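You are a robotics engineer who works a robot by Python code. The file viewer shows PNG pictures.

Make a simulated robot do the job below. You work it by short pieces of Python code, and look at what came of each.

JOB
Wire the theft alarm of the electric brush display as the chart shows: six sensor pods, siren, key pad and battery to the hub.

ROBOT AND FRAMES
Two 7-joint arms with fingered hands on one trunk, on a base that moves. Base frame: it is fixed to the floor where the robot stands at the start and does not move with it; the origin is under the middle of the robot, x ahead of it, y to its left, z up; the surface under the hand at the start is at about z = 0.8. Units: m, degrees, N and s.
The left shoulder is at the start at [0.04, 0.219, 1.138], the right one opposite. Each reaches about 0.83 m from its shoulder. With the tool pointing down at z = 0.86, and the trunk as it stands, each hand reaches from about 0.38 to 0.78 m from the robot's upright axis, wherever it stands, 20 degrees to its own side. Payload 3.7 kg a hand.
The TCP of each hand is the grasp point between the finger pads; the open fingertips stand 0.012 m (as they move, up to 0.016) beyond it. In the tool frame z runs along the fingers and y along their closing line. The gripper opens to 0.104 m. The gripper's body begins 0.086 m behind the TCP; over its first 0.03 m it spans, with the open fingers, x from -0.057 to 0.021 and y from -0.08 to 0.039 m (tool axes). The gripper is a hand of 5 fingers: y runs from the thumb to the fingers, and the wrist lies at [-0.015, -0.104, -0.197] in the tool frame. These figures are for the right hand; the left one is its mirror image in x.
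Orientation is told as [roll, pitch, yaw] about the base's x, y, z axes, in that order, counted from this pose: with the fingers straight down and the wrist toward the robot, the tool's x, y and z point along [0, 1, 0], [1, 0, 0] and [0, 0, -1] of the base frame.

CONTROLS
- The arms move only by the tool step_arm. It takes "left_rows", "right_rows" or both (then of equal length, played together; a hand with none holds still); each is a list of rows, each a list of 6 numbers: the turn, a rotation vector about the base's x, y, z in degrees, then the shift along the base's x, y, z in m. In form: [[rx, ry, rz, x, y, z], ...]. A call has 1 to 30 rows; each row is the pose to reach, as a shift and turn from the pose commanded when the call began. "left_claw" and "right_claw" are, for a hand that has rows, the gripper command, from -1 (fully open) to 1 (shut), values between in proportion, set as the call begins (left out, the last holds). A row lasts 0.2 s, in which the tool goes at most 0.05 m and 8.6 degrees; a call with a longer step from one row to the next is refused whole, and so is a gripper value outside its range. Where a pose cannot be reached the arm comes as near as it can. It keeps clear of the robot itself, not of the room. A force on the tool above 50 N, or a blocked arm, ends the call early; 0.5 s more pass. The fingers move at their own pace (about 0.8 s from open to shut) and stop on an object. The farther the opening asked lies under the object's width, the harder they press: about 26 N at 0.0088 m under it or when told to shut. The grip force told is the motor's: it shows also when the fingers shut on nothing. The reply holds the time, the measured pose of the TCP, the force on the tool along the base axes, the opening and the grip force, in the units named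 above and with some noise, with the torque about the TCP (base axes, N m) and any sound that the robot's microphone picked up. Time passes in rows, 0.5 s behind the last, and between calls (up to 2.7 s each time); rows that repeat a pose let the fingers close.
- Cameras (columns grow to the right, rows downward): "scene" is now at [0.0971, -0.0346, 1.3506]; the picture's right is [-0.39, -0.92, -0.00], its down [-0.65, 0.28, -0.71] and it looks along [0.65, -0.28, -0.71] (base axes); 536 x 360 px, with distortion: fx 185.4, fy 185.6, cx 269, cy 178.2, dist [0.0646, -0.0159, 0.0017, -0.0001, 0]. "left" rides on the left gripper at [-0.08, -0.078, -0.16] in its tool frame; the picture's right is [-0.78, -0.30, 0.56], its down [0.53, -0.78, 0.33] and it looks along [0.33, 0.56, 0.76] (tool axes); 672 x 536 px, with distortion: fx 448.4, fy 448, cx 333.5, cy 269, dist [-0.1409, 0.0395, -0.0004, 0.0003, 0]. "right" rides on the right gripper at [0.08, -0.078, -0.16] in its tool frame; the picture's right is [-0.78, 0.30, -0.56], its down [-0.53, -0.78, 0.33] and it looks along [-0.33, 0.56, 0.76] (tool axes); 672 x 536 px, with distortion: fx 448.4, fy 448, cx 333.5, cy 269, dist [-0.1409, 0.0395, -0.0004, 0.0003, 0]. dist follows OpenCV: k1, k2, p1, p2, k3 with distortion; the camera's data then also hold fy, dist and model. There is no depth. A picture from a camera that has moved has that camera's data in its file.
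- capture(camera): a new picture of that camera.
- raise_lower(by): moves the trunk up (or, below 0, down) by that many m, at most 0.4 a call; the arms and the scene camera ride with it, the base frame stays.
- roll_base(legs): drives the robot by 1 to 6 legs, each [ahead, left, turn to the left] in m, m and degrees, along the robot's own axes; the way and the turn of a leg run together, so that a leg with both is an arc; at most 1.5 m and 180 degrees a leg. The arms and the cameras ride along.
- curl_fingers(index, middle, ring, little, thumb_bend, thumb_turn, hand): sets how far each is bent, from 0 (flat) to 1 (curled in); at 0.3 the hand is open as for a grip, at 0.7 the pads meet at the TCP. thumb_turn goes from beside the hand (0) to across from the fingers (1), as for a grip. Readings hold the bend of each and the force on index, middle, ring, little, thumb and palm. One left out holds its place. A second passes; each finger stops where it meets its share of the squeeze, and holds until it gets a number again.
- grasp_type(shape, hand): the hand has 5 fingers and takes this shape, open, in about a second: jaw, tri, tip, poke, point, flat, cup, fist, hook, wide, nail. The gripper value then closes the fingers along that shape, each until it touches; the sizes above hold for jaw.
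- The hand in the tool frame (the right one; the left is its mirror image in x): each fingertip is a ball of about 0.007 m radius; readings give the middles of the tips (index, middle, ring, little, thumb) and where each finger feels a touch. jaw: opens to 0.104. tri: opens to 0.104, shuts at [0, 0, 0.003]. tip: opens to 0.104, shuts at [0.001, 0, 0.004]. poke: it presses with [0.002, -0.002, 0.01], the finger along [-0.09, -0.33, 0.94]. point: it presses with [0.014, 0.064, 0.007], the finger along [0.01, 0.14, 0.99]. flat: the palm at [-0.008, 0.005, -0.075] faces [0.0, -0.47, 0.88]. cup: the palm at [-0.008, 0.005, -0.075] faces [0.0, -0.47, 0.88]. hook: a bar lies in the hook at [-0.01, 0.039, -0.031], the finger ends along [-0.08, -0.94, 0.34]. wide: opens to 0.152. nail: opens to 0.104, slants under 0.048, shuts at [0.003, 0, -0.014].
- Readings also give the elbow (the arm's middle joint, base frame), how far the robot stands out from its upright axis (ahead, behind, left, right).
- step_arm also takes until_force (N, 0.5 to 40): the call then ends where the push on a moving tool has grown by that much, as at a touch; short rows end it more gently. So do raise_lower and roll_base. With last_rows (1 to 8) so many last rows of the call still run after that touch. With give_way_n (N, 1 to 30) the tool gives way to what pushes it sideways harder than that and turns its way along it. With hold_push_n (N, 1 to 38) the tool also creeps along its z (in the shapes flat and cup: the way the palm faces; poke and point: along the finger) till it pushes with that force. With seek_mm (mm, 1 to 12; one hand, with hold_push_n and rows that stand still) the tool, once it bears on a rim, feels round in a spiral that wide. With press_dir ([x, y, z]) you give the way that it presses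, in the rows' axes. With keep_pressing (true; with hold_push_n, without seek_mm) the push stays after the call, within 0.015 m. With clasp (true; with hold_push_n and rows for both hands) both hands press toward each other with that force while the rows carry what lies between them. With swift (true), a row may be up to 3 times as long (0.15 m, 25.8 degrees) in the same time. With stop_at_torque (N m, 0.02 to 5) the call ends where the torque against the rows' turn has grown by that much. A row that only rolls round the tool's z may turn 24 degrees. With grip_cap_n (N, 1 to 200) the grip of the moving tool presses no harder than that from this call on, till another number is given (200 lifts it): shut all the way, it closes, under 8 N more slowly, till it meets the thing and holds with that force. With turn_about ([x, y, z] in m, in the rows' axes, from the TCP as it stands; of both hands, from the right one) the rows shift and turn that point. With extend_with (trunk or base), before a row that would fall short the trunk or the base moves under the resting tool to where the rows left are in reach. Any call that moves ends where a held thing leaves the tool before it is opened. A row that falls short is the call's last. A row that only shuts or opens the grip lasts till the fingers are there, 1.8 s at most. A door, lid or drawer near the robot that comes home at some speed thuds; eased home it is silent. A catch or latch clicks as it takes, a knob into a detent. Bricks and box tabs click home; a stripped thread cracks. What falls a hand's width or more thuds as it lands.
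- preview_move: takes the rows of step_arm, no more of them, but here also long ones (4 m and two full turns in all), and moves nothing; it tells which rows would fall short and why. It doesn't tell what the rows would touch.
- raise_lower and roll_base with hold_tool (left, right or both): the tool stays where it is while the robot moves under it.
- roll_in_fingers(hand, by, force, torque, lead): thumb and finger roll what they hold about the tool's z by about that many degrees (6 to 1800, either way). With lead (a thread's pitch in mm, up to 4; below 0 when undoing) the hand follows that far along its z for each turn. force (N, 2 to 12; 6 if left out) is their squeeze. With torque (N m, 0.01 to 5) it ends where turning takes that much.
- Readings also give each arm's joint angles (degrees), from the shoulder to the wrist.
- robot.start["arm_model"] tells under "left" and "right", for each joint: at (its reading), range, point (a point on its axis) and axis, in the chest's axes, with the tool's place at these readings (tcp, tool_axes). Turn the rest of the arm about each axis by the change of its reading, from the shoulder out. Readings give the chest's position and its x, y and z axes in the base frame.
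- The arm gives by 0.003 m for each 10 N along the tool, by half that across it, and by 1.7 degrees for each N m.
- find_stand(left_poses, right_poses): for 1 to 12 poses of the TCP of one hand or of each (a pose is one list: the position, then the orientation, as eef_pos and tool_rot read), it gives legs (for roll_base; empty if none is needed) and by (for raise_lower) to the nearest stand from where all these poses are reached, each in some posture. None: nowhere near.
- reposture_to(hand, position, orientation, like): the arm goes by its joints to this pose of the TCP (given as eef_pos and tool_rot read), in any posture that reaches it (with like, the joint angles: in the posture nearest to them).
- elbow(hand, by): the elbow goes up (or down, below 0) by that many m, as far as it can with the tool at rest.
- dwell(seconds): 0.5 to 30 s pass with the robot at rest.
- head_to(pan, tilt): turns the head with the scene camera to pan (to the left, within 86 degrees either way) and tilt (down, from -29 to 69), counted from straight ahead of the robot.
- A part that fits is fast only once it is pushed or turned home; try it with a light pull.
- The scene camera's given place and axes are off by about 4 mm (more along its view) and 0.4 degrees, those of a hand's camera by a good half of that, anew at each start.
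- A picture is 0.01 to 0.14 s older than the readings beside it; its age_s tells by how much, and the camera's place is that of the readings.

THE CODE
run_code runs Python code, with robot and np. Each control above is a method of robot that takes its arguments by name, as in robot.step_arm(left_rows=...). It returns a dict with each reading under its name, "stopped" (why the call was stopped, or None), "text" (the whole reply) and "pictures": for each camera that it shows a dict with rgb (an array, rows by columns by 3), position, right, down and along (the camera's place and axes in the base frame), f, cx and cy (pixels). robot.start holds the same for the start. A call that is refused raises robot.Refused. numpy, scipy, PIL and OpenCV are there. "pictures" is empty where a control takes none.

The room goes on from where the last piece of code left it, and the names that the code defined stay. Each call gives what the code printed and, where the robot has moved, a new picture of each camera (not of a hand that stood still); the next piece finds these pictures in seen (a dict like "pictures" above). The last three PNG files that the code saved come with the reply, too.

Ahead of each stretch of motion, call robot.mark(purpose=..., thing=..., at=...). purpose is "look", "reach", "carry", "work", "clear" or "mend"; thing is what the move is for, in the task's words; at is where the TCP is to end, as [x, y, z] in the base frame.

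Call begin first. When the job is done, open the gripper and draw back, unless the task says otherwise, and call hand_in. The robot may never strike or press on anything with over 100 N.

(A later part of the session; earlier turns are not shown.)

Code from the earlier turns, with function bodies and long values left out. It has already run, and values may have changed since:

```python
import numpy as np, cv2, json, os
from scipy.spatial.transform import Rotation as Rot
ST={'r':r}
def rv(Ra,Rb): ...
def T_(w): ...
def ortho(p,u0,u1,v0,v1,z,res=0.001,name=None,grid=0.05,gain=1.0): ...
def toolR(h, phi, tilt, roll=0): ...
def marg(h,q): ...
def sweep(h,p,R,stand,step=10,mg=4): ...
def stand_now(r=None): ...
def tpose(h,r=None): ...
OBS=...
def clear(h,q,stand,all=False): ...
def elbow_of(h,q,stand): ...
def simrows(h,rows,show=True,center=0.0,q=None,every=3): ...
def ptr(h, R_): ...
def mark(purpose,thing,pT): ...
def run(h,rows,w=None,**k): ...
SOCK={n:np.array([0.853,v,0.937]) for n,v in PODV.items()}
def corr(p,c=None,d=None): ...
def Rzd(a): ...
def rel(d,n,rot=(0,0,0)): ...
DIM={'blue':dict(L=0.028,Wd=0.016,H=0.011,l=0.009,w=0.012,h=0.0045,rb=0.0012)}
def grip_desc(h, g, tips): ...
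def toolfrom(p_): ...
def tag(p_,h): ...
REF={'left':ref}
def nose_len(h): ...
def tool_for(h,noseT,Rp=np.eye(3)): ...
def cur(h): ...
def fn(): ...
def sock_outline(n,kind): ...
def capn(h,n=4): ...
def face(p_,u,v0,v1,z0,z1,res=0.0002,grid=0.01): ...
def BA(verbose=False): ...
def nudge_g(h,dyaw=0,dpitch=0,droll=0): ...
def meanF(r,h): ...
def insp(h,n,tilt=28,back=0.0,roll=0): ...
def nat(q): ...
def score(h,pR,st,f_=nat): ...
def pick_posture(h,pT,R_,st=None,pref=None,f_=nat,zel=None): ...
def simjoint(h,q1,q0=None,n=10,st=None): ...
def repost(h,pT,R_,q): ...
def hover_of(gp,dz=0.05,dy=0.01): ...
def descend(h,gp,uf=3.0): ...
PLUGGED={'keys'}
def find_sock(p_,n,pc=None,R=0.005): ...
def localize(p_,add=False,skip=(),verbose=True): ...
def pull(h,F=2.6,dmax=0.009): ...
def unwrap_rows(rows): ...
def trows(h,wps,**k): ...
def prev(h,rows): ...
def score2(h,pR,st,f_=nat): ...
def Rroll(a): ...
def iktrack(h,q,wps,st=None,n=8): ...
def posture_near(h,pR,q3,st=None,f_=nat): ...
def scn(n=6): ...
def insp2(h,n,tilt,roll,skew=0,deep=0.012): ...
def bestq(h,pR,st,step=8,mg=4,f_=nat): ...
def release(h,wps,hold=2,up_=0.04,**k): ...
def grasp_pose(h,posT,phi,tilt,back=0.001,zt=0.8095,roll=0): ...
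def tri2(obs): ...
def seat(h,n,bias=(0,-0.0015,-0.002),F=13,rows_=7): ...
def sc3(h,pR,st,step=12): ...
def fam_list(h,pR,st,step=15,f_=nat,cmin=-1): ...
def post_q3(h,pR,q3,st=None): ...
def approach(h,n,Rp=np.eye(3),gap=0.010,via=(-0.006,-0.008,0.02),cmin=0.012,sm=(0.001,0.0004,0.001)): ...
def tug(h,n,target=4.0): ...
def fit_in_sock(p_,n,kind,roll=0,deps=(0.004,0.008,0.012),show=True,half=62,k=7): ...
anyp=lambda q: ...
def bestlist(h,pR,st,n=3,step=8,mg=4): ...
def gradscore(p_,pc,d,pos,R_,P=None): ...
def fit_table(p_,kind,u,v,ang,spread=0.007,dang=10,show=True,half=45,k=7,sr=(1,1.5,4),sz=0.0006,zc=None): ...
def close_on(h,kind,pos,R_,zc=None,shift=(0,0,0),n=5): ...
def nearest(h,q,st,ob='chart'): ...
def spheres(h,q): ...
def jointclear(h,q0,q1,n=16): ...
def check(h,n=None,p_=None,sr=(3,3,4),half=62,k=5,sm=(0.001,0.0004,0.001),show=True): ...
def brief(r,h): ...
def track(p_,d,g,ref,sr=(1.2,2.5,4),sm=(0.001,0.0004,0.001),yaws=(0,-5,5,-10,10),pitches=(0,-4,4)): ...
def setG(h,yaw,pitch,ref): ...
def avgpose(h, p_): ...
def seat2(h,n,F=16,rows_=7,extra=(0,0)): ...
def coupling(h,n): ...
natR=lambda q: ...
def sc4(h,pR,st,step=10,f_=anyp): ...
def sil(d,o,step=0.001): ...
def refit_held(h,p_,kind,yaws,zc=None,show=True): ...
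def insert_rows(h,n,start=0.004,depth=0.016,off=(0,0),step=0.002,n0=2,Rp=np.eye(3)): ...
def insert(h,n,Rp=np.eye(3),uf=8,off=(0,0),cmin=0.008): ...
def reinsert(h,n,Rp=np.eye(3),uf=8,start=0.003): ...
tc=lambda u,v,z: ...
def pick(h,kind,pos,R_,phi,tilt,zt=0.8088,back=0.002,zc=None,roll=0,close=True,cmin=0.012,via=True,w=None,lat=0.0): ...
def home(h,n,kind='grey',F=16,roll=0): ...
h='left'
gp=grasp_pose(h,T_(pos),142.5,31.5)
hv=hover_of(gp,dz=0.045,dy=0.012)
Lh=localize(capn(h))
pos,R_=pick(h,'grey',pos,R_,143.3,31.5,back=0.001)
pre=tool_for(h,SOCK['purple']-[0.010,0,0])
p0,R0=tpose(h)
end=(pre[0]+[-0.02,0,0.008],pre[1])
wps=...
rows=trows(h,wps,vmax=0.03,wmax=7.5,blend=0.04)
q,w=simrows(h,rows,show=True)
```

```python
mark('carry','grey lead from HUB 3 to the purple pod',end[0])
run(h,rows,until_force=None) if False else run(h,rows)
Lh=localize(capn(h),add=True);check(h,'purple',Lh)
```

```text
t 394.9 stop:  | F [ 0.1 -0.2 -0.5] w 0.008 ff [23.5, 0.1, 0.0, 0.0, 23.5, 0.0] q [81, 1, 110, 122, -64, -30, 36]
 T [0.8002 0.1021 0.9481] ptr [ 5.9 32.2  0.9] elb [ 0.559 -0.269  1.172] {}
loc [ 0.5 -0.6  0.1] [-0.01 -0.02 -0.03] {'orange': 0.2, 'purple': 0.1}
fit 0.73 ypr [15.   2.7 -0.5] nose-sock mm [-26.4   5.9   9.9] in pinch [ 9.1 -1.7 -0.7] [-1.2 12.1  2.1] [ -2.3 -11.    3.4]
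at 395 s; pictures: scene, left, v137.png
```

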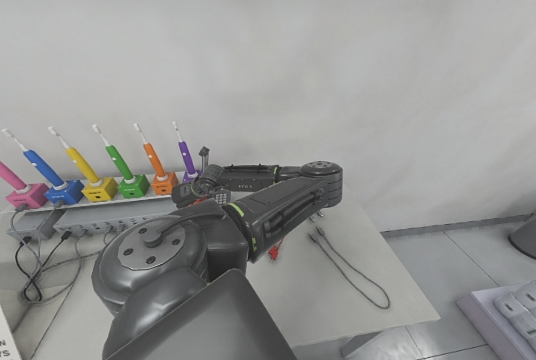

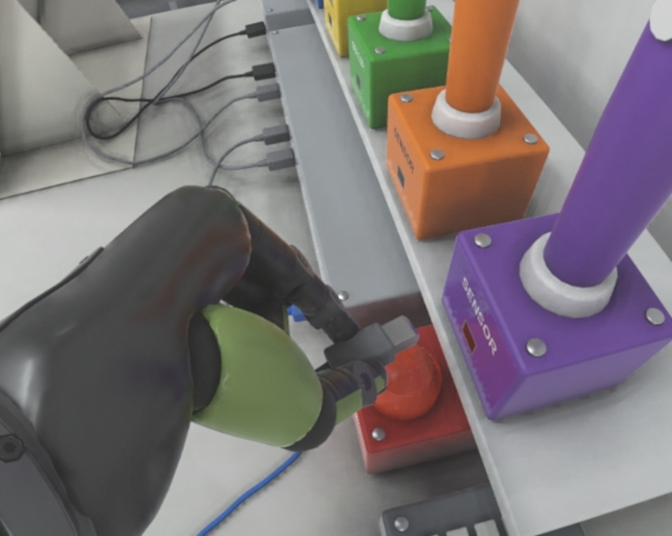

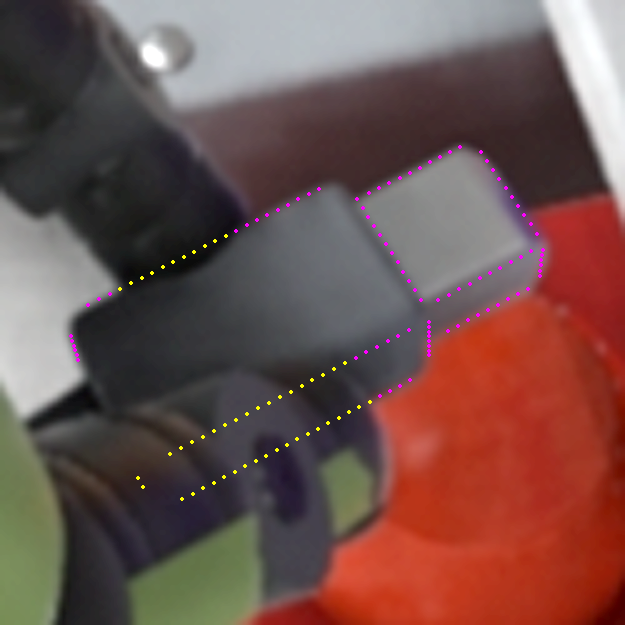

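```python
Lh=approach(h,'purple',via=None)
```

```text
sim [ 70.   2. 106. 123. -46. -45.  15.] (0.048, 'pod_purple') end [ 71.   5. 105. 118. -49. -43.  18.] {'pod_purple': 0.025, 'br_purple': 0.043}
 t 396.3 stop:  | F [-0.7  0.2  0.3] w 0.0075 ff [25.1, 0.0, 0.0, 0.1, 25.0, 0.0] q [70, 2, 106, 123, -46, -46, 15]
 T [0.8155 0.1041 0.9403] ptr [-9.2 29.5  1.4] elb [ 0.562 -0.247  1.117] {'pod_purple': 0.048}
loc [0.8 0.6 0.1] [ 0.01 -0.03 -0.02] {'green': 0.1, 'orange': 0.1, 'purple': 0.1}
fit 0.72 ypr [-14.9   0.1   1.8] nose-sock mm [-12.6  -7.1  -0.4] in pinch [-5.7 -1.2  0.4] [-2.  12.   2.8] [ -1.  -11.6   3.6]
at 397 s; pictures: scene, left, v138.png
```

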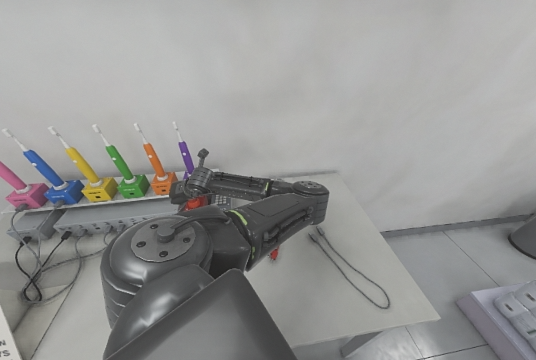

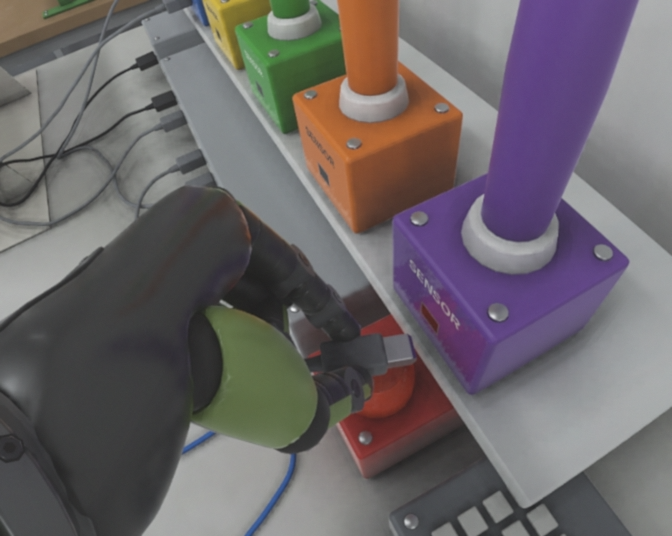

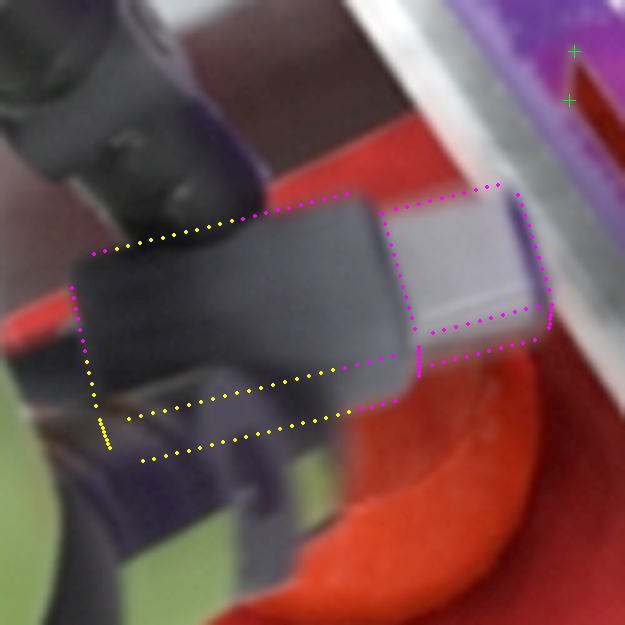

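```python
Lh=approach(h,'purple',via=None,gap=0.008)
```

```text
sim [ 83.   5. 111. 117. -72. -30.  40.] (0.038, 'pod_purple') end [ 84.   7. 110. 112. -78. -29.  45.] {'pod_purple': 0.016, 'br_purple': 0.035}
 t 398.1 stop:  | F [ 0.5 -0.5 -0.7] w 0.0074 ff [24.6, 0.0, 0.1, 0.0, 24.5, 0.0] q [83, 5, 110, 117, -72, -32, 39]
 T [0.8195 0.1059 0.943 ] ptr [ 5.4 29.1 -0.8] elb [ 0.584 -0.254  1.182] {'pod_purple': 0.036}
loc [ 0.8 -0.8 -0.1] [-0.03 -0.02 -0.01] {'purple': 0.1}
fit 0.71 ypr [ 3.8  0.4 -0.8] nose-sock mm [-5.6  3.4  0.3] in pinch [-1.6 -0.7  0.1] [-2.1 11.8  3.1] [ -1.8 -11.4   3.5]
at 398 s; pictures: scene, left, v139.png
```

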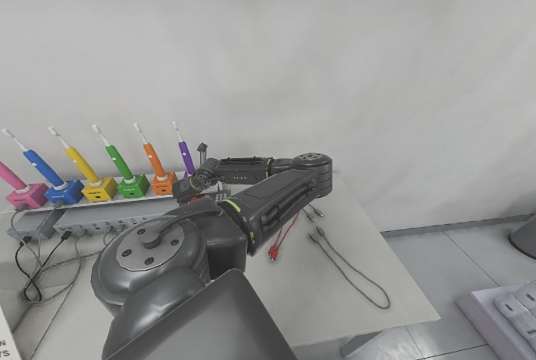

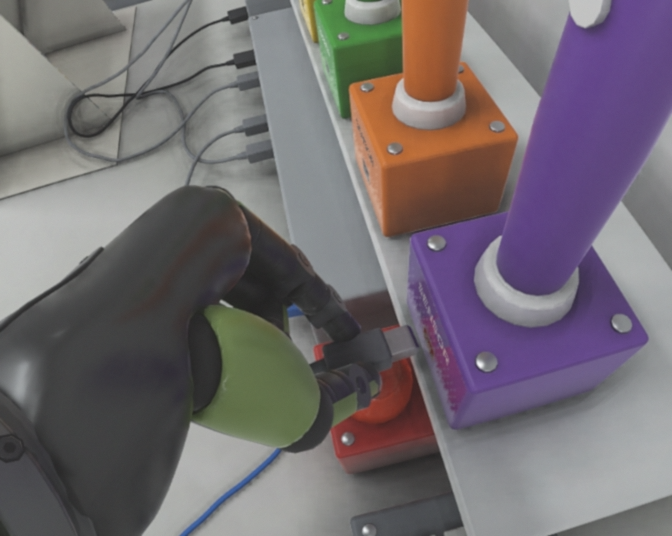

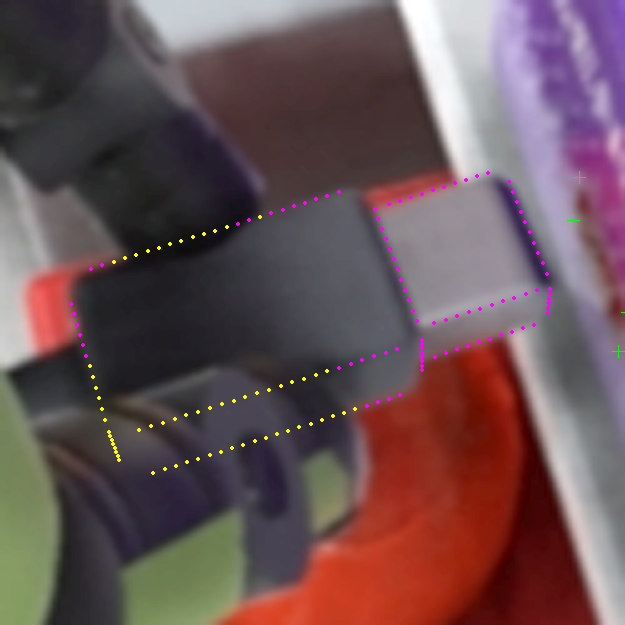

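```python
Lh=localize(capn(h),add=True);check(h,'purple',Lh,show=False)
Lh=localize(capn(h),add=True);check(h,'purple',Lh)
```

```text
loc [ 0.7 -0.8 -0.1] [-0.03 -0.02 -0.01] {'purple': 0.1}
fit 0.7 ypr [ 3.8  0.7 -0.9] nose-sock mm [-5.6  3.4  0.5] in pinch [-1.7 -0.3 -0. ] [-2.1 11.8  3.1] [ -1.8 -11.4   3.5]
loc [ 0.8 -0.8 -0.1] [-0.03 -0.02 -0.01] {'purple': 0.1}
fit 0.71 ypr [ 3.7  0.8 -0.8] nose-sock mm [-5.6  3.4  0.5] in pinch [-1.7 -0.3  0. ] [-2.1 11.8  3.1] [ -1.8 -11.4   3.5]
at 398 s; pictures: v140.png
```

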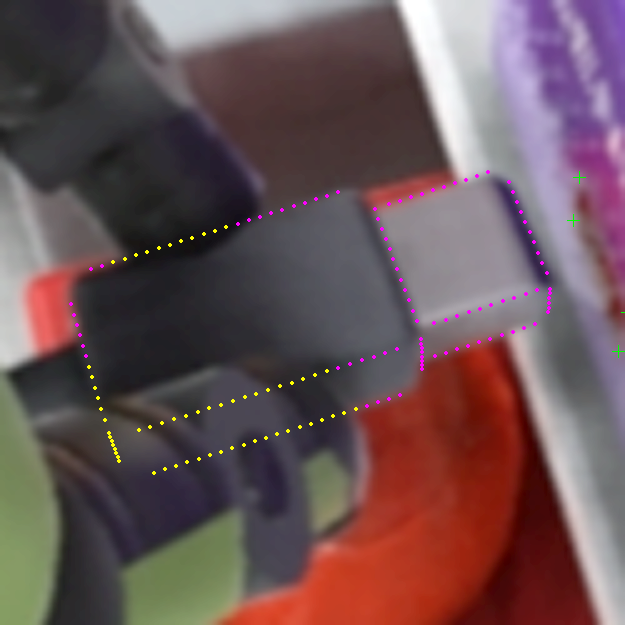

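```python
Lh=insert(h,'purple',Rp=Rzd(1.5),off=(-0.0005,0.001))
```

```text
sim [ 82.   6. 109. 113. -74. -31.  40.] (0.018, 'pod_purple') 12
 t 401.5 stop: stopped in row 12 (left hand): the force on the tool changed by as muc | F [-3.9  1.2 -1.1] w 0.0078 ff [26.3, 0.0, 0.0, 0.0, 25.6, 0.1] q [83, 6, 109, 113, -76, -32, 41]
 T [0.8351 0.1037 0.943 ] ptr [ 3.5 27.9  0.4] elb [ 0.584 -0.25   1.184] {'pod_purple': 0.023, 'br_purple': 0.041}
fit 0.49 ypr [-0.1 -2.5  0.4] nose-sock mm [ 6.1 -0.9  1.5] in pinch [-3.7 -2.3  0. ] [-1.4 11.4  3.8] [ -1.5 -12.    3.8]
at 401 s; pictures: scene, left, v141.png
```

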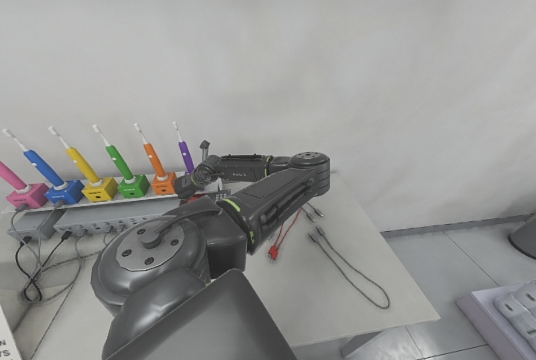

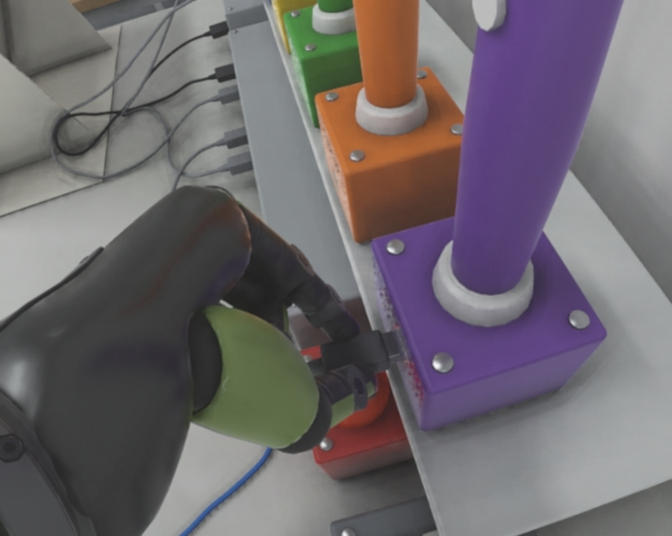

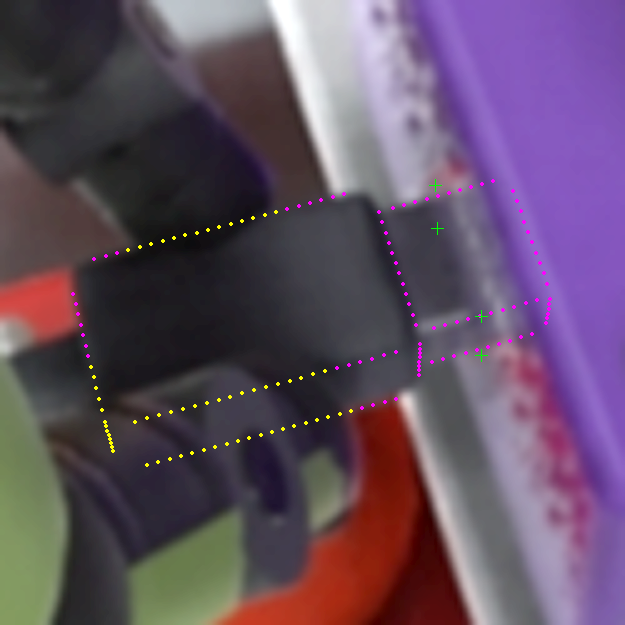

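```python
Lh=home(h,'purple')
```

```text
bias [ 0.     -0.0018 -0.0017]
 t 403.5 stop:  | F [-14.1   0.5   3.2] w 0.0076 ff [27.4, 0.1, 0.1, 0.0, 26.1, 0.1] q [83, 7, 109, 111, -79, -31, 44]
   > heard: snap
 T [0.841  0.1027 0.9428] ptr [ 4.  27.7  0.4] elb [ 0.591 -0.243  1.18 ] {'pod_purple': 0.016, 'br_purple': 0.035}
meanF [-11.3404   1.4228   2.13  ] M [0.0085 0.0439 0.05  ]
 t 405.0 stop:  | F [-2.1  1.9 -1.3] w 0.0075 ff [26.2, 0.0, 0.1, 0.0, 24.2, 0.1] q [83, 6, 109, 113, -77, -31, 42]
 T [0.8395 0.1024 0.9433] ptr [ 3.7 28.2  0.3] elb [ 0.587 -0.251  1.181] {'pod_purple': 0.018, 'br_purple': 0.037}
tug [-0.0088  0.0023  0.0028] F [-3.3367  2.2454 -2.25  ] [-2.0902  1.9082 -1.3   ] du -0.0015
no sockets seen
insock 0.65 ypr [ 4.5 -6.3  1.1] nose-sock [12.4  0.  -0.5] gap mm -0.4
at 405 s; pictures: scene, left, v142.png
```

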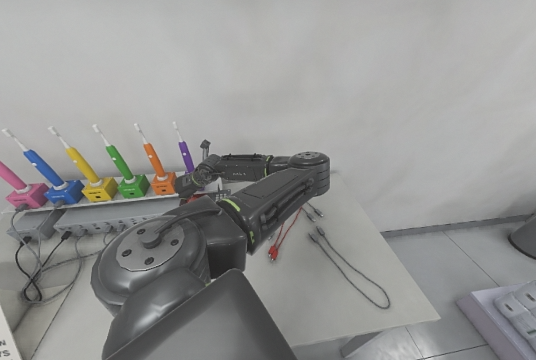

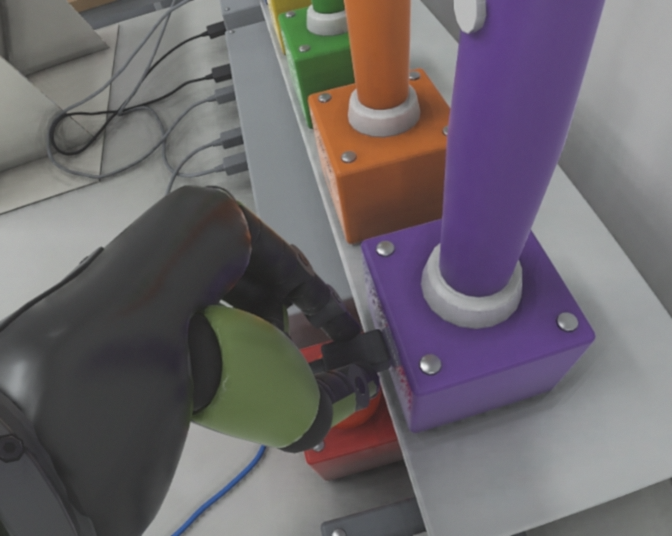

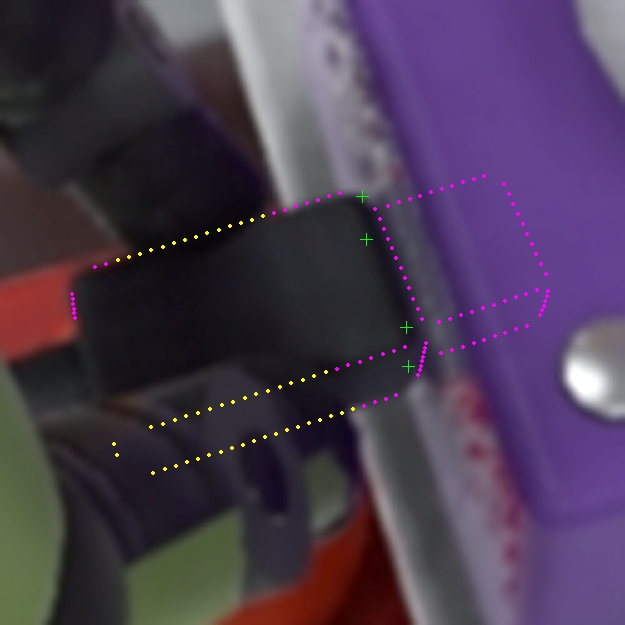

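```python
tug(h,'purple',target=4.5)
Lh=localize(capn(h),skip=('purple',));fit_in_sock(Lh,'purple','grey',0,k=5)
```

```text
t 406.5 stop:  | F [ 1.7  0.3 -3.4] w 0.0075 ff [24.2, 0.0, 0.0, 0.0, 24.1, 0.1] q [83, 6, 108, 113, -76, -32, 41]
 T [0.8385 0.1023 0.9453] ptr [ 3.5 28.2  0.3] elb [ 0.584 -0.252  1.183] {'pod_purple': 0.018, 'br_purple': 0.037}
tug [-0.0035  0.0009  0.0011] F [ 2.0706  0.3186 -4.07  ] [ 1.6912  0.2645 -3.4   ] du -0.001
no sockets seen
insock 0.62 ypr [ 3.1 -5.4 -0. ] nose-sock [10.9  1.5 -0.2] gap mm 1.1
at 407 s; pictures: scene, v143.png
```

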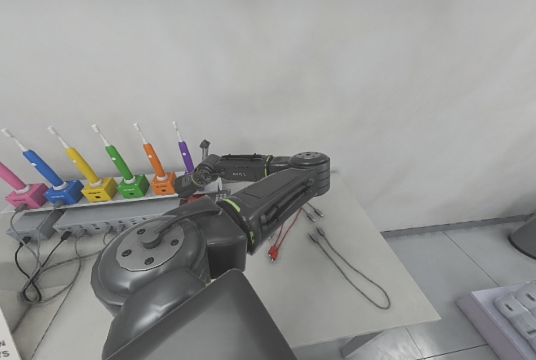

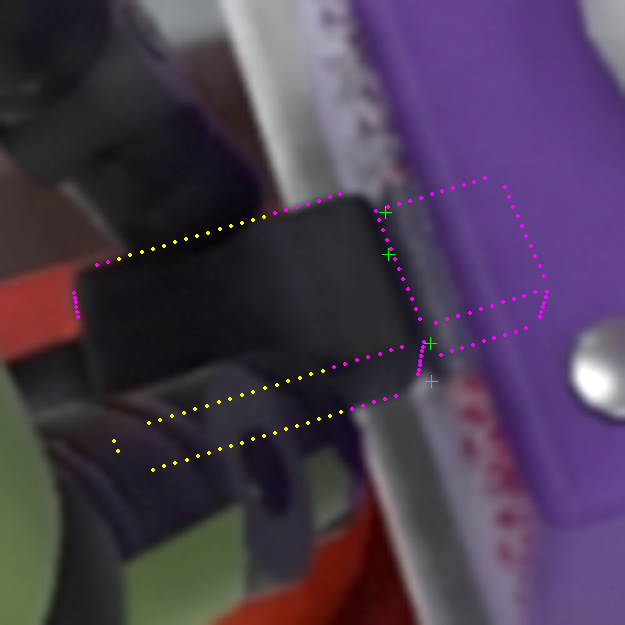

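```python
rows=rel(np.array([-0.0022,0.0003,-0.0012]),3);rows+=[rows[-1]]*2
r=run(h,rows);print(meanF(r,h))
Lh=localize(capn(h),skip=('purple',));fit_in_sock(Lh,'purple','grey',0,k=5)
```

```text
t 407.6 stop:  | F [ 4.5 -0.8 -1.8] w 0.0075 ff [23.7, 0.0, 0.1, 0.0, 24.7, 0.1] q [82, 6, 108, 114, -74, -32, 40]
 T [0.8378 0.1028 0.9449] ptr [ 3.5 28.5  0.2] elb [ 0.586 -0.248  1.182] {'pod_purple': 0.019, 'br_purple': 0.038}
[ 4.4736 -0.9624 -2.38  ]
no sockets seen
insock 0.62 ypr [ 4.  -5.5  0.6] nose-sock [11.6  1.4 -0.7] gap mm 0.4
at 408 s; pictures: scene, v144.png
```

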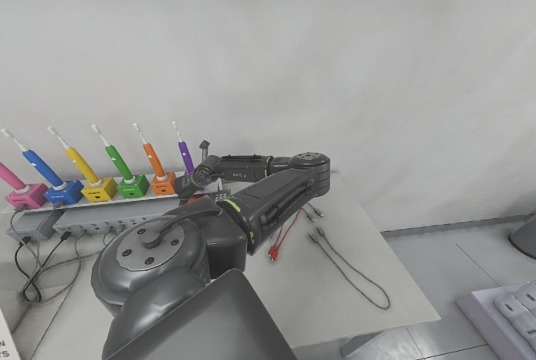

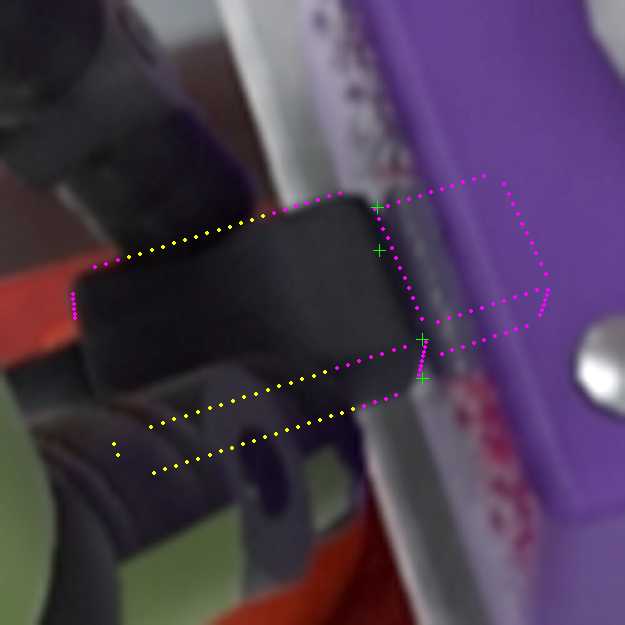

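```python
PLUGGED.add('purple')
gp=grasp_pose(h,(0.61,-0.177),150,28);hv=hover_of(gp,dz=0.06,dy=0.016)
print(hv[0].round(3))
for q in sweep(h,*hv,stand_now(),12,mg=2):
    if q[5]<10:print(q.round().astype(int),elbow_of(h,q,stand_now()).round(2),marg(h,q).round(),clear(h,q,stand_now(),True))
print(DIM['red'],DIM['grey'],DIM['black'])
```

```text
[ 0.645 -0.179  0.866]
[  9  72 -27  89 118 -74 -56] [0.67 0.11 1.12] 41.0 {}
[ 29  78 -55  89 128 -67 -61] [0.68 0.1  1.16] 36.0 {}
[  70   79 -104   89  139  -61  -68] [0.69 0.08 1.2 ] 25.0 {}
[ 100   75 -142   89  152  -56  -76] [0.7  0.06 1.23] 5.0 {}
[  99   15  140   89 -108  -84 -141] [ 0.62 -0.22  1.26] 7.0 {}
[  93    9  132   89  -99  -92 -143] [ 0.6  -0.25  1.23] 15.0 {}
[  87    4  124   89  -91 -101 -144] [ 0.58 -0.26  1.2 ] 14.0 {}
[  80    0  116   89  -83 -110 -143] [ 0.56 -0.27  1.16] 5.0 {}
[   3   40   15   89   84 -108  -50] [0.59 0.07 0.99] 7.0 {}
[  1  48   7  89  93 -99 -49] [0.61 0.09 1.02] 16.0 {}
[  0  56  -1  89 101 -91 -50] [0.63 0.1  1.05] 24.0 {}
[  2  64 -11  89 109 -82 -53] [0.65 0.11 1.08] 33.0 {}
{'L': 0.0275, 'Wd': 0.016, 'H': 0.012, 'l': 0.012, 'w': 0.0035, 'h': 0.0035, 'rb': 0.0017, 'round': True} {'L': 0.0275, 'Wd': 0.016, 'H': 0.012, 'l': 0.012, 'w': 0.012, 'h': 0.008, 'rb': 0.0017} {'L': 0.0275, 'Wd': 0.016, 'H': 0.012, 'l': 0.0092, 'w': 0.0055, 'h': 0.0055, 'rb': 0.0017, 'round': True}
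at 408 s; pictures: none, as the robot has not moved
```

```python
p0,R0=tpose(h)
wps=[(np.array([0.77,0.06,0.99]),toolR(h,-20,28)),(np.array([0.70,-0.05,0.97]),toolR(h,-80,26)),(np.array([0.66,-0.14,0.92]),toolR(h,-150,26)),hv]
rows=release(h,wps,vmax=0.035,wmax=8,blend=0.04);print(len(rows))
q,w=simrows(h,rows,show=True,every=4);print(prev(h,rows[:30]))
up=(p0+[-0.045,0,0.05],R0)
qu,_=iktrack(h,np.array(ST['r']['left_joint angles']),[up]);print(qu.round())
q1=post_q3(h,hv,-11);simjoint(h,q1,qu)
```

```text
sim [  77.   -2.  112.   89.  -79. -113. -143.] (0.021, 'pod_purple') 32
32
0 [0.838 0.103 0.945] [ 83.   6. 108. 114. -75. -31.  40.] 0.0 elb [ 0.59 -0.25  1.18] {'pod_purple': 0.021, 'br_purple': 0.04}
4 [0.804 0.085 0.987] [ 85.  -0. 103. 128. -60. -40.  16.] 0.0 elb [ 0.56 -0.27  1.19] {}
8 [0.75  0.028 0.985] [ 72.  -5. 101. 142. -32. -71. -19.] 0.0138 elb [ 0.53 -0.27  1.13] {}
9 [0.741 0.014 0.982] [ 70.  -4. 101. 142. -29. -79. -25.] 0.024 elb [ 0.53 -0.27  1.12] {}
10 [ 0.732 -0.001  0.98 ] [ 68.  -3. 101. 142. -26. -87. -31.] 0.0309 elb [ 0.54 -0.26  1.1 ] {}
11 [ 0.722 -0.015  0.977] [ 65.  -1. 102. 142. -23. -95. -36.] 0.0344 elb [ 0.54 -0.25  1.09] {}
12 [ 0.713 -0.03   0.975] [  62.   -1.  102.  142.  -20. -102.  -40.] 0.0348 elb [ 0.54 -0.24  1.08] {}
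13 [ 0.705 -0.044  0.972] [  60.   -1.  102.  142.  -17. -108.  -44.] 0.032 elb [ 0.54 -0.24  1.07] {}
14 [ 0.698 -0.056  0.967] [  59.   -1.  102.  142.  -15. -113.  -49.] 0.0235 elb [ 0.53 -0.23  1.06] {}
15 [ 0.693 -0.066  0.962] [  71.    2.  109.  142.  -23. -113.  -69.] 0.0114 elb [ 0.56 -0.25  1.12] {}
16 [ 0.689 -0.076  0.956] [  78.    4.  113.  142.  -29. -113.  -83.] 0.0 elb [ 0.58 -0.25  1.15] {}
20 [ 0.671 -0.117  0.934] [  85.    8.  116.  130.  -49. -113. -112.] 0.0 elb [ 0.6  -0.25  1.19] {}
24 [ 0.657 -0.149  0.909] [  84.    5.  116.  115.  -63. -113. -127.] 0.0 elb [ 0.58 -0.25  1.19] {}
28 [ 0.649 -0.169  0.881] [  79.    1.  114.   97.  -75. -113. -138.] 0.0 elb [ 0.56 -0.26  1.16] {}
31 [ 0.645 -0.179  0.866] [  77.   -2.  112.   89.  -79. -113. -143.] 0.0 elb [ 0.55 -0.27  1.15] {}
left hand would fall short: row 10, 11, 12, 13, 14, 15, 16, 17, 18 (row 10: joint 4 at its end (1 is at the shoulder); short by 0.018 m and 7.0 degrees; another posture of the arm reaches the last pose; with extend_with the robot looks for a place from which the rows are in reach)
[ 87.   1. 103. 127. -72. -36.  31.]
  0.0 [0.793 0.103 0.995] [ 4. 28.  0.] [ 0.57 -0.27  1.21] (0.082, 'pod_purple')
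  0.1 [0.864 0.138 1.075] [-1. 44.  6.] [ 0.59 -0.24  1.17] (0.023, 'br_purple')
  0.2 [0.923 0.137 1.177] [-9. 58. 18.] [ 0.61 -0.21  1.13] (-0.017, 'br_purple')
  0.3 [0.962 0.085 1.275] [-20.  65.  36.] [ 0.63 -0.17  1.09] (0.039, 'br_purple')
  0.4 [ 0.979 -0.014  1.336] [-41.  60.  55.] [ 0.64 -0.13  1.07] (0.086, 'wall')
  0.5 [ 0.97  -0.137  1.337] [-92.  23.  66.] [ 0.64 -0.08  1.05] (0.092, 'wall')
  0.6 [ 0.936 -0.248  1.272] [-146.  -15.   55.] [ 0.65 -0.04  1.04] (0.113, 'wall')
  0.7 [ 0.877 -0.314  1.159] [-170.  -20.   34.] [0.65 0.   1.04] (0.141, 'wall')
  0.8 [ 0.802 -0.318  1.033] [175. -10.  16.] [0.65 0.05 1.05] (0.156, 'br_purple')
  0.9 [ 0.721 -0.265  0.928] [161.   7.   4.] [0.65 0.08 1.06] (0.145, 'br_purple')
  1.0 [ 0.645 -0.178  0.866] [150.  28.  -0.] [0.65 0.11 1.08] (0.089, 'table')
at 408 s; pictures: scene
```

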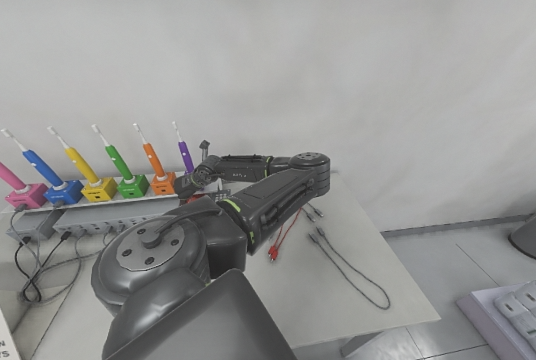

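```python
def showq(h,rows,every=4):
    q,w=simrows(h,rows,show=True,every=every);print(w,prev(h,rows[:30]));return q
wps=[(np.array([0.795,0.04,0.98]),toolR(h,-20,28)),(np.array([0.79,-0.10,0.93]),toolR(h,-80,24)),(np.array([0.73,-0.19,0.89]),toolR(h,-150,24)),hv]
rows=release(h,wps,vmax=0.035,wmax=8.4,blend=0.04);print(len(rows))
q=showq(h,rows)
print(OBS)
for q in sweep(h,*gp,stand_now(),12,mg=2):
    if q[5]<10:print(q.round().astype(int),elbow_of(h,q,stand_now()).round(2),marg(h,q).round(),clear(h,q,stand_now(),True))
```

```text
sim [  77.   -2.  112.   89.  -79. -113. -143.] (0.021, 'pod_purple') 31
31
0 [0.838 0.103 0.945] [ 83.   6. 108. 114. -75. -31.  40.] 0.0 elb [ 0.59 -0.25  1.18] {'pod_purple': 0.021, 'br_purple': 0.04}
4 [0.813 0.076 0.983] [ 85.  -1. 103. 126. -61. -39.  19.] 0.0 elb [ 0.56 -0.27  1.19] {}
8 [ 0.793 -0.005  0.965] [ 72.  -9. 101. 134. -34. -63. -13.] 0.0 elb [ 0.51 -0.28  1.13] {}
12 [ 0.791 -0.081  0.938] [ 63. -10.  98. 130. -21. -82. -33.] 0.0 elb [ 0.5  -0.27  1.08] {}
16 [ 0.769 -0.131  0.917] [  56.   -6.   95.  122.  -13. -102.  -51.] 0.0 elb [ 0.51 -0.24  1.05] {}
20 [ 0.741 -0.173  0.898] [  64.   -2.  101.  110.  -25. -113.  -82.] 0.0 elb [ 0.54 -0.25  1.09] {}
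24 [ 0.703 -0.187  0.883] [  76.    3.  110.   98.  -54. -113. -115.] 0.0 elb [ 0.57 -0.25  1.14] {}
28 [ 0.656 -0.181  0.87 ] [  77.    0.  112.   90.  -75. -113. -138.] 0.0 elb [ 0.56 -0.26  1.15] {}
30 [ 0.645 -0.179  0.866] [  77.   -2.  112.   89.  -79. -113. -143.] 0.0 elb [ 0.55 -0.27  1.15] {}
(0.021, 'pod_purple') every row is in reach
{'chart': (array([0.497, 0.65 , 0.94 ]), array([0.004, 0.208, 0.15 ]), array([[ 0.8619,  0.    ,  0.507 ],
       [ 0.    ,  1.    ,  0.    ],
       [-0.507 ,  0.    ,  0.8619]])), 'table': (array([0.685, 0.14 , 0.782]), array([0.325, 0.74 , 0.018]), array([[1., 0., 0.],
       [0., 1., 0.],
       [0., 0., 1.]])), 'shelf': (array([0.895, 0.374, 0.91 ]), array([0.05 , 0.356, 0.006]), array([[1., 0., 0.],
       [0., 1., 0.],
       [0., 0., 1.]])), 'row': (array([0.846, 0.345, 0.835]), array([0.046, 0.377, 0.035]), array([[1., 0., 0.],
       [0., 1., 0.],
       [0., 0., 1.]])), 'wall': (array([1.13, 0.2 , 1.2 ]), array([0.1, 2. , 1. ]), array([[1., 0., 0.],
       [0., 1., 0.],
       [0., 0., 1.]])), 'pod_pink': (array([0.883, 0.647, 0.945]), array([0.03 , 0.033, 0.032]), array([[1., 0., 0.],
       [0., 1., 0.],
       [0., 0., 1.]])), 'br_pink': (array([0.883, 0.647, 1.09 ]), array([0.013, 0.013, 0.115]), array([[1., 0., 0.],
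       [0., 1., 0.],
       [0., 0., 1.]])), 'pod_blue': (array([0.883, 0.538, 0.945]), array([0.03 , 0.033, 0.032]), array([[1., 0., 0.],
       [0., 1., 0.],
       [0., 0., 1.]])), 'br_blue': (array([0.883, 0.538, 1.09 ]), array([0.013, 0.013, 0.115]), array([[1., 0., 0.],
       [0., 1., 0.],
       [0., 0., 1.]])), 'pod_yellow': (array([0.883, 0.429, 0.945]), array([0.03 , 0.033, 0.032]), array([[1., 0., 0.],
       [0., 1., 0.],
       [0., 0., 1.]])), 'br_yellow': (array([0.883, 0.429, 1.09 ]), array([0.013, 0.013, 0.115]), array([[1., 0., 0.],
       [0., 1., 0.],
       [0., 0., 1.]])), 'pod_green': (array([0.883, 0.32 , 0.945]), array([0.03 , 0.033, 0.032]), array([[1., 0., 0.],
       [0., 1., 0.],
       [0., 0., 1.]])), 'br_green': (array([0.883, 0.32 , 1.09 ]), array([0.013, 0.013, 0.115]), array([[1., 0., 0.],
       [0., 1., 0.],
       [0., 0., 1.]])), 'pod_orange': (array([0.883, 0.211, 0.945]), array([0.03 , 0.033, 0.032]), array([[1., 0., 0.],
       [0., 1., 0.],
       [0., 0., 1.]])), 'br_orange': (array([0.883, 0.211, 1.09 ]), array([0.013, 0.013, 0.115]), array([[1., 0., 0.],
       [0., 1., 0.],
       [0., 0., 1.]])), 'pod_purple': (array([0.883, 0.102, 0.945]), array([0.03 , 0.033, 0.032]), array([[1., 0., 0.],
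       [0., 1., 0.],
       [0., 0., 1.]])), 'br_purple': (array([0.883, 0.102, 1.09 ]), array([0.013, 0.013, 0.115]), array([[1., 0., 0.],
       [0., 1., 0.],
       [0., 0., 1.]]))}
[ 10  70 -38  89 118 -65 -59] [0.66 0.11 1.11] 46.0 {'table': 0.036}
[ 31  75 -66  89 129 -57 -65] [0.68 0.09 1.14] 35.0 {'table': 0.036}
[  63   75 -106   89  142  -51  -72] [0.7  0.07 1.18] 22.0 {'table': 0.036}
[  87   71 -137   89  156  -47  -82] [0.7  0.04 1.21] 8.0 {'table': 0.036}
[  90   11  142   89  -98  -83 -146] [ 0.6  -0.24  1.21] 5.0 {'table': 0.036}
[  84    5  134   89  -90  -92 -146] [ 0.58 -0.26  1.18] 13.0 {'table': 0.036}
[  78   -1  125   89  -82 -100 -146] [ 0.55 -0.27  1.15] 15.0 {'table': 0.036}
[  71   -5  116   89  -73 -109 -144] [ 0.53 -0.27  1.12] 6.0 {'table': 0.036}
[   0   30   17   89   75 -107  -55] [0.54 0.06 0.96] 8.0 {'table': 0.036}
[ -2  38  10  89  83 -99 -53] [0.57 0.08 0.98] 16.0 {'table': 0.036}
[ -4  46   1  89  92 -90 -53] [0.59 0.1  1.01] 25.0 {'table': 0.036}
[ -3  55  -8  89 100 -81 -53] [0.62 0.11 1.04] 34.0 {'table': 0.036}
[  1  62 -20  89 109 -73 -56] [0.64 0.11 1.07] 42.0 {'table': 0.036}
at 408 s; pictures: scene
```

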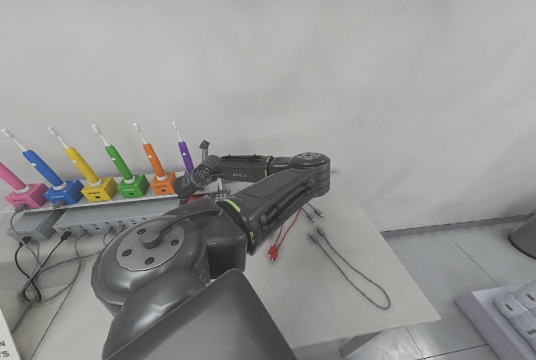

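```python
rows=release(h,wps,vmax=0.035,wmax=8.4,blend=0.04,n=28)
mx=max(np.linalg.norm(rv(Rot.from_rotvec(a[:3],degrees=True).as_matrix(),Rot.from_rotvec(b[:3],degrees=True).as_matrix())) for a,b in zip(rows[:-1],rows[1:]));print(len(rows),mx)
if mx>8.55:
    rows=release(h,wps,vmax=0.035,wmax=8.4,blend=0.04)[1:]
print(len(rows),prev(h,rows))
mark('reach','red siren lead, first plug',hv[0])
run(h,rows,w=0.028)
Lh=localize(capn(h))
ortho(corr(Lh),0.55,0.70,-0.25,-0.10,0.806,0.0002,fn(),grid=0.01)
```

```text
sim [  77.   -2.  112.   89.  -79. -113. -143.] (0.021, 'pod_purple') 30
30 8.467658853395152
30 every row is in reach
 t 415.5 stop:  | F [-0.   0.8 -0.6] w 0.0301 ff [0.0, 0.0, 0.1, 0.1, 0.0, 0.0] q [88, 4, 125, 90, -92, -99, -144]
 T [ 0.6413 -0.1786  0.8658] ptr [149.8  27.7  -0.5] elb [ 0.578 -0.26   1.206] {}
no sockets seen
at 416 s; pictures: scene, left, v145.png
```

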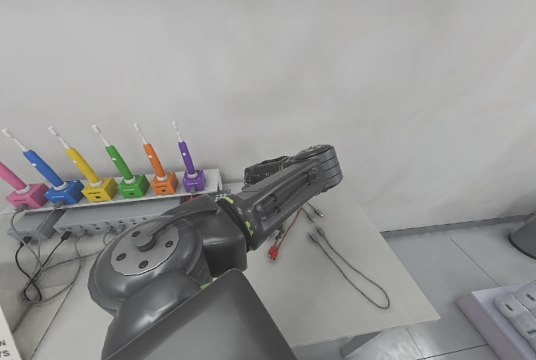

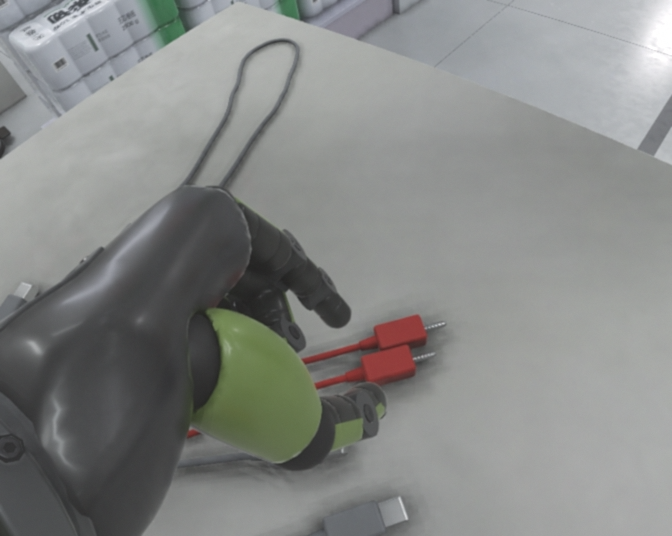

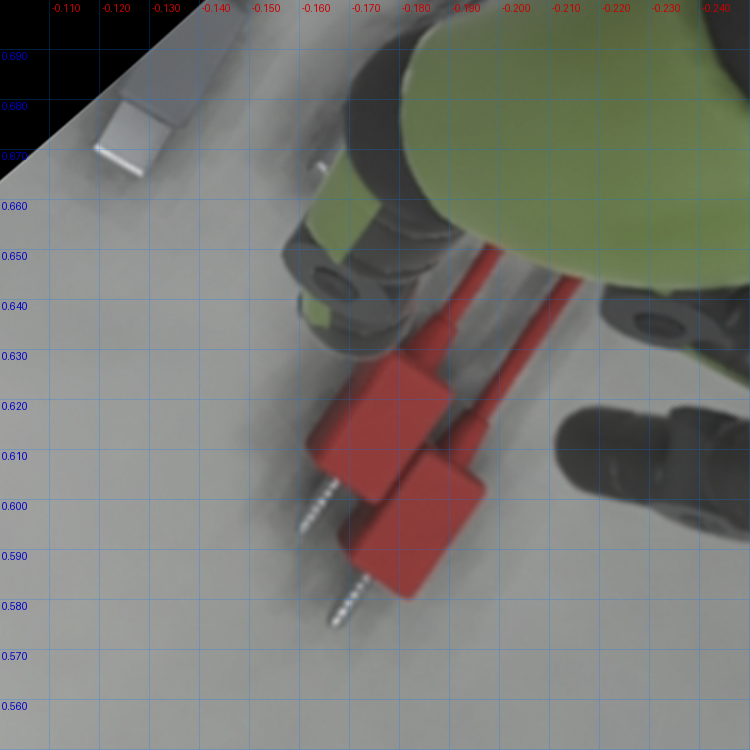

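```python
pA,RA=fit_table(Lh,'red',0.617,-0.174,146,0.005,5,k=7)
pB,RB=fit_table(Lh,'red',0.597,-0.181,146,0.005,5,k=7)
print('B in A',((pB-pA)@RA*1000).round(1))
```

```text
plug [ 0.616  -0.1753  0.8058] [145.3  -0.4  -1.6] 6.09 0.77
plug [ 0.5973 -0.1817  0.8059] [149.1  -1.6   0.4] 5.06 0.62
B in A [11.8 15.9  0.6]
at 416 s; pictures: v146.png, v147.png
```

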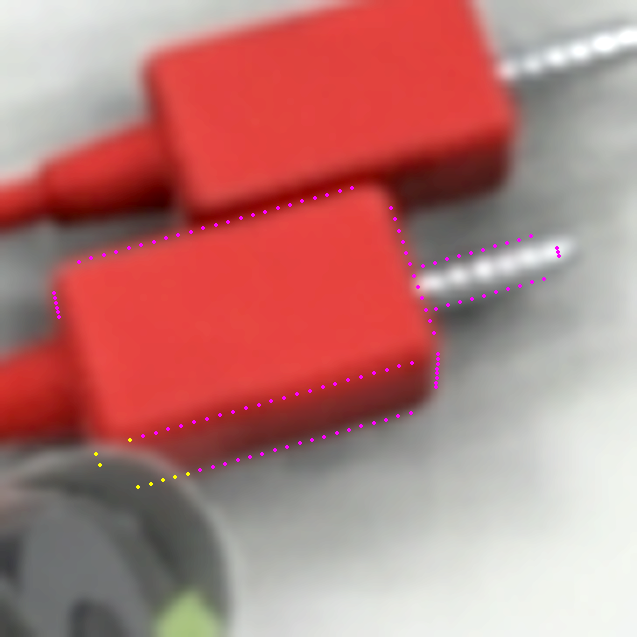

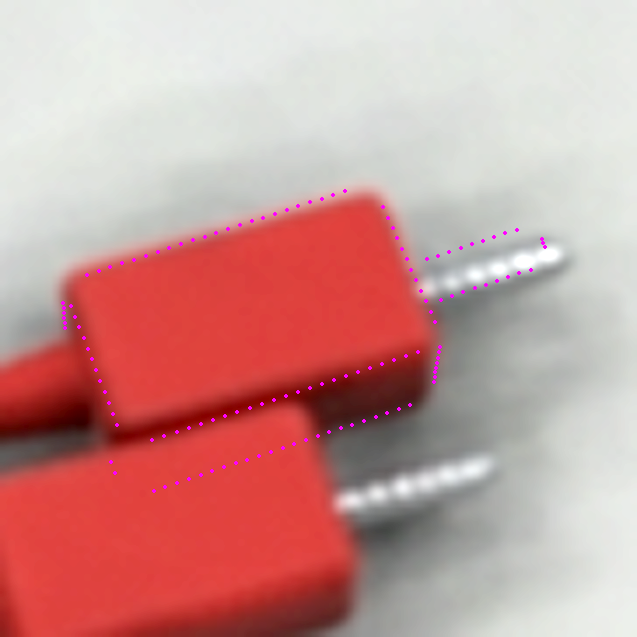

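```python
DIM['red']['l']=0.014
pA,RA=fit_table(Lh,'red',0.616,-0.1753,145.3,0.002,2.5,show=False)
aT=T_(pA);phi=145.3;ex=np.array([np.cos(np.radians(phi)),np.sin(np.radians(phi)),0]);ey=np.array([-ex[1],ex[0],0])
def atA(x,y,z=0.8082):return grasp_pose(h,aT+ex*x+ey*y,phi,28,back=0,zt=z)
s0=atA(-0.023,-0.011)
rows=trows(h,[(s0[0]+[0,0,0.02],s0[1]),s0],vmax=0.009,blend=0.006);q,w=simrows(h,rows,show=False);print(q.round(),w,prev(h,rows))
mark('reach','red siren lead, first plug',atA(-0.001,0)[0])
run(h,rows,w=0.026,until_force=2.5)
Lh=capn(h);pp,RR=Lh['tool']
pA,RA=fit_table(Lh,'red',aT[0],aT[1],phi,0.004,2.5,half=70,k=5)
print('tips',((pp+Lh['tips'][[0,4]]@RR.T-pA)@RA*1000).round(1).tolist())
```

```text
plug [ 0.616  -0.1754  0.8056] [146.   -0.4  -1.7] 6.09 0.71
[  80.    6.  129.   79.  -90.  -96. -143.] (0.033, 'table') every row is in reach
 t 418.6 stop: stopped in row 9 (left hand): the force on the tool changed by as much | F [0.6 0.3 1.4] w 0.0277 ff [0.1, 0.1, 0.0, 0.0, 0.4, 0.0] q [81, 6, 129, 80, -91, -96, -144]
 T [ 0.6441 -0.1825  0.8124] ptr [145.5  27.9   0.1] elb [ 0.583 -0.249  1.167] {'table': 0.037}
plug [ 0.6183 -0.1749  0.8057] [146.2  -3.5  -1.8] 5.72 0.73
tips [[-22.4, 11.1, 2.5], [-23.6, -30.0, 1.5]]
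at 419 s; pictures: scene, left, v148.png
```

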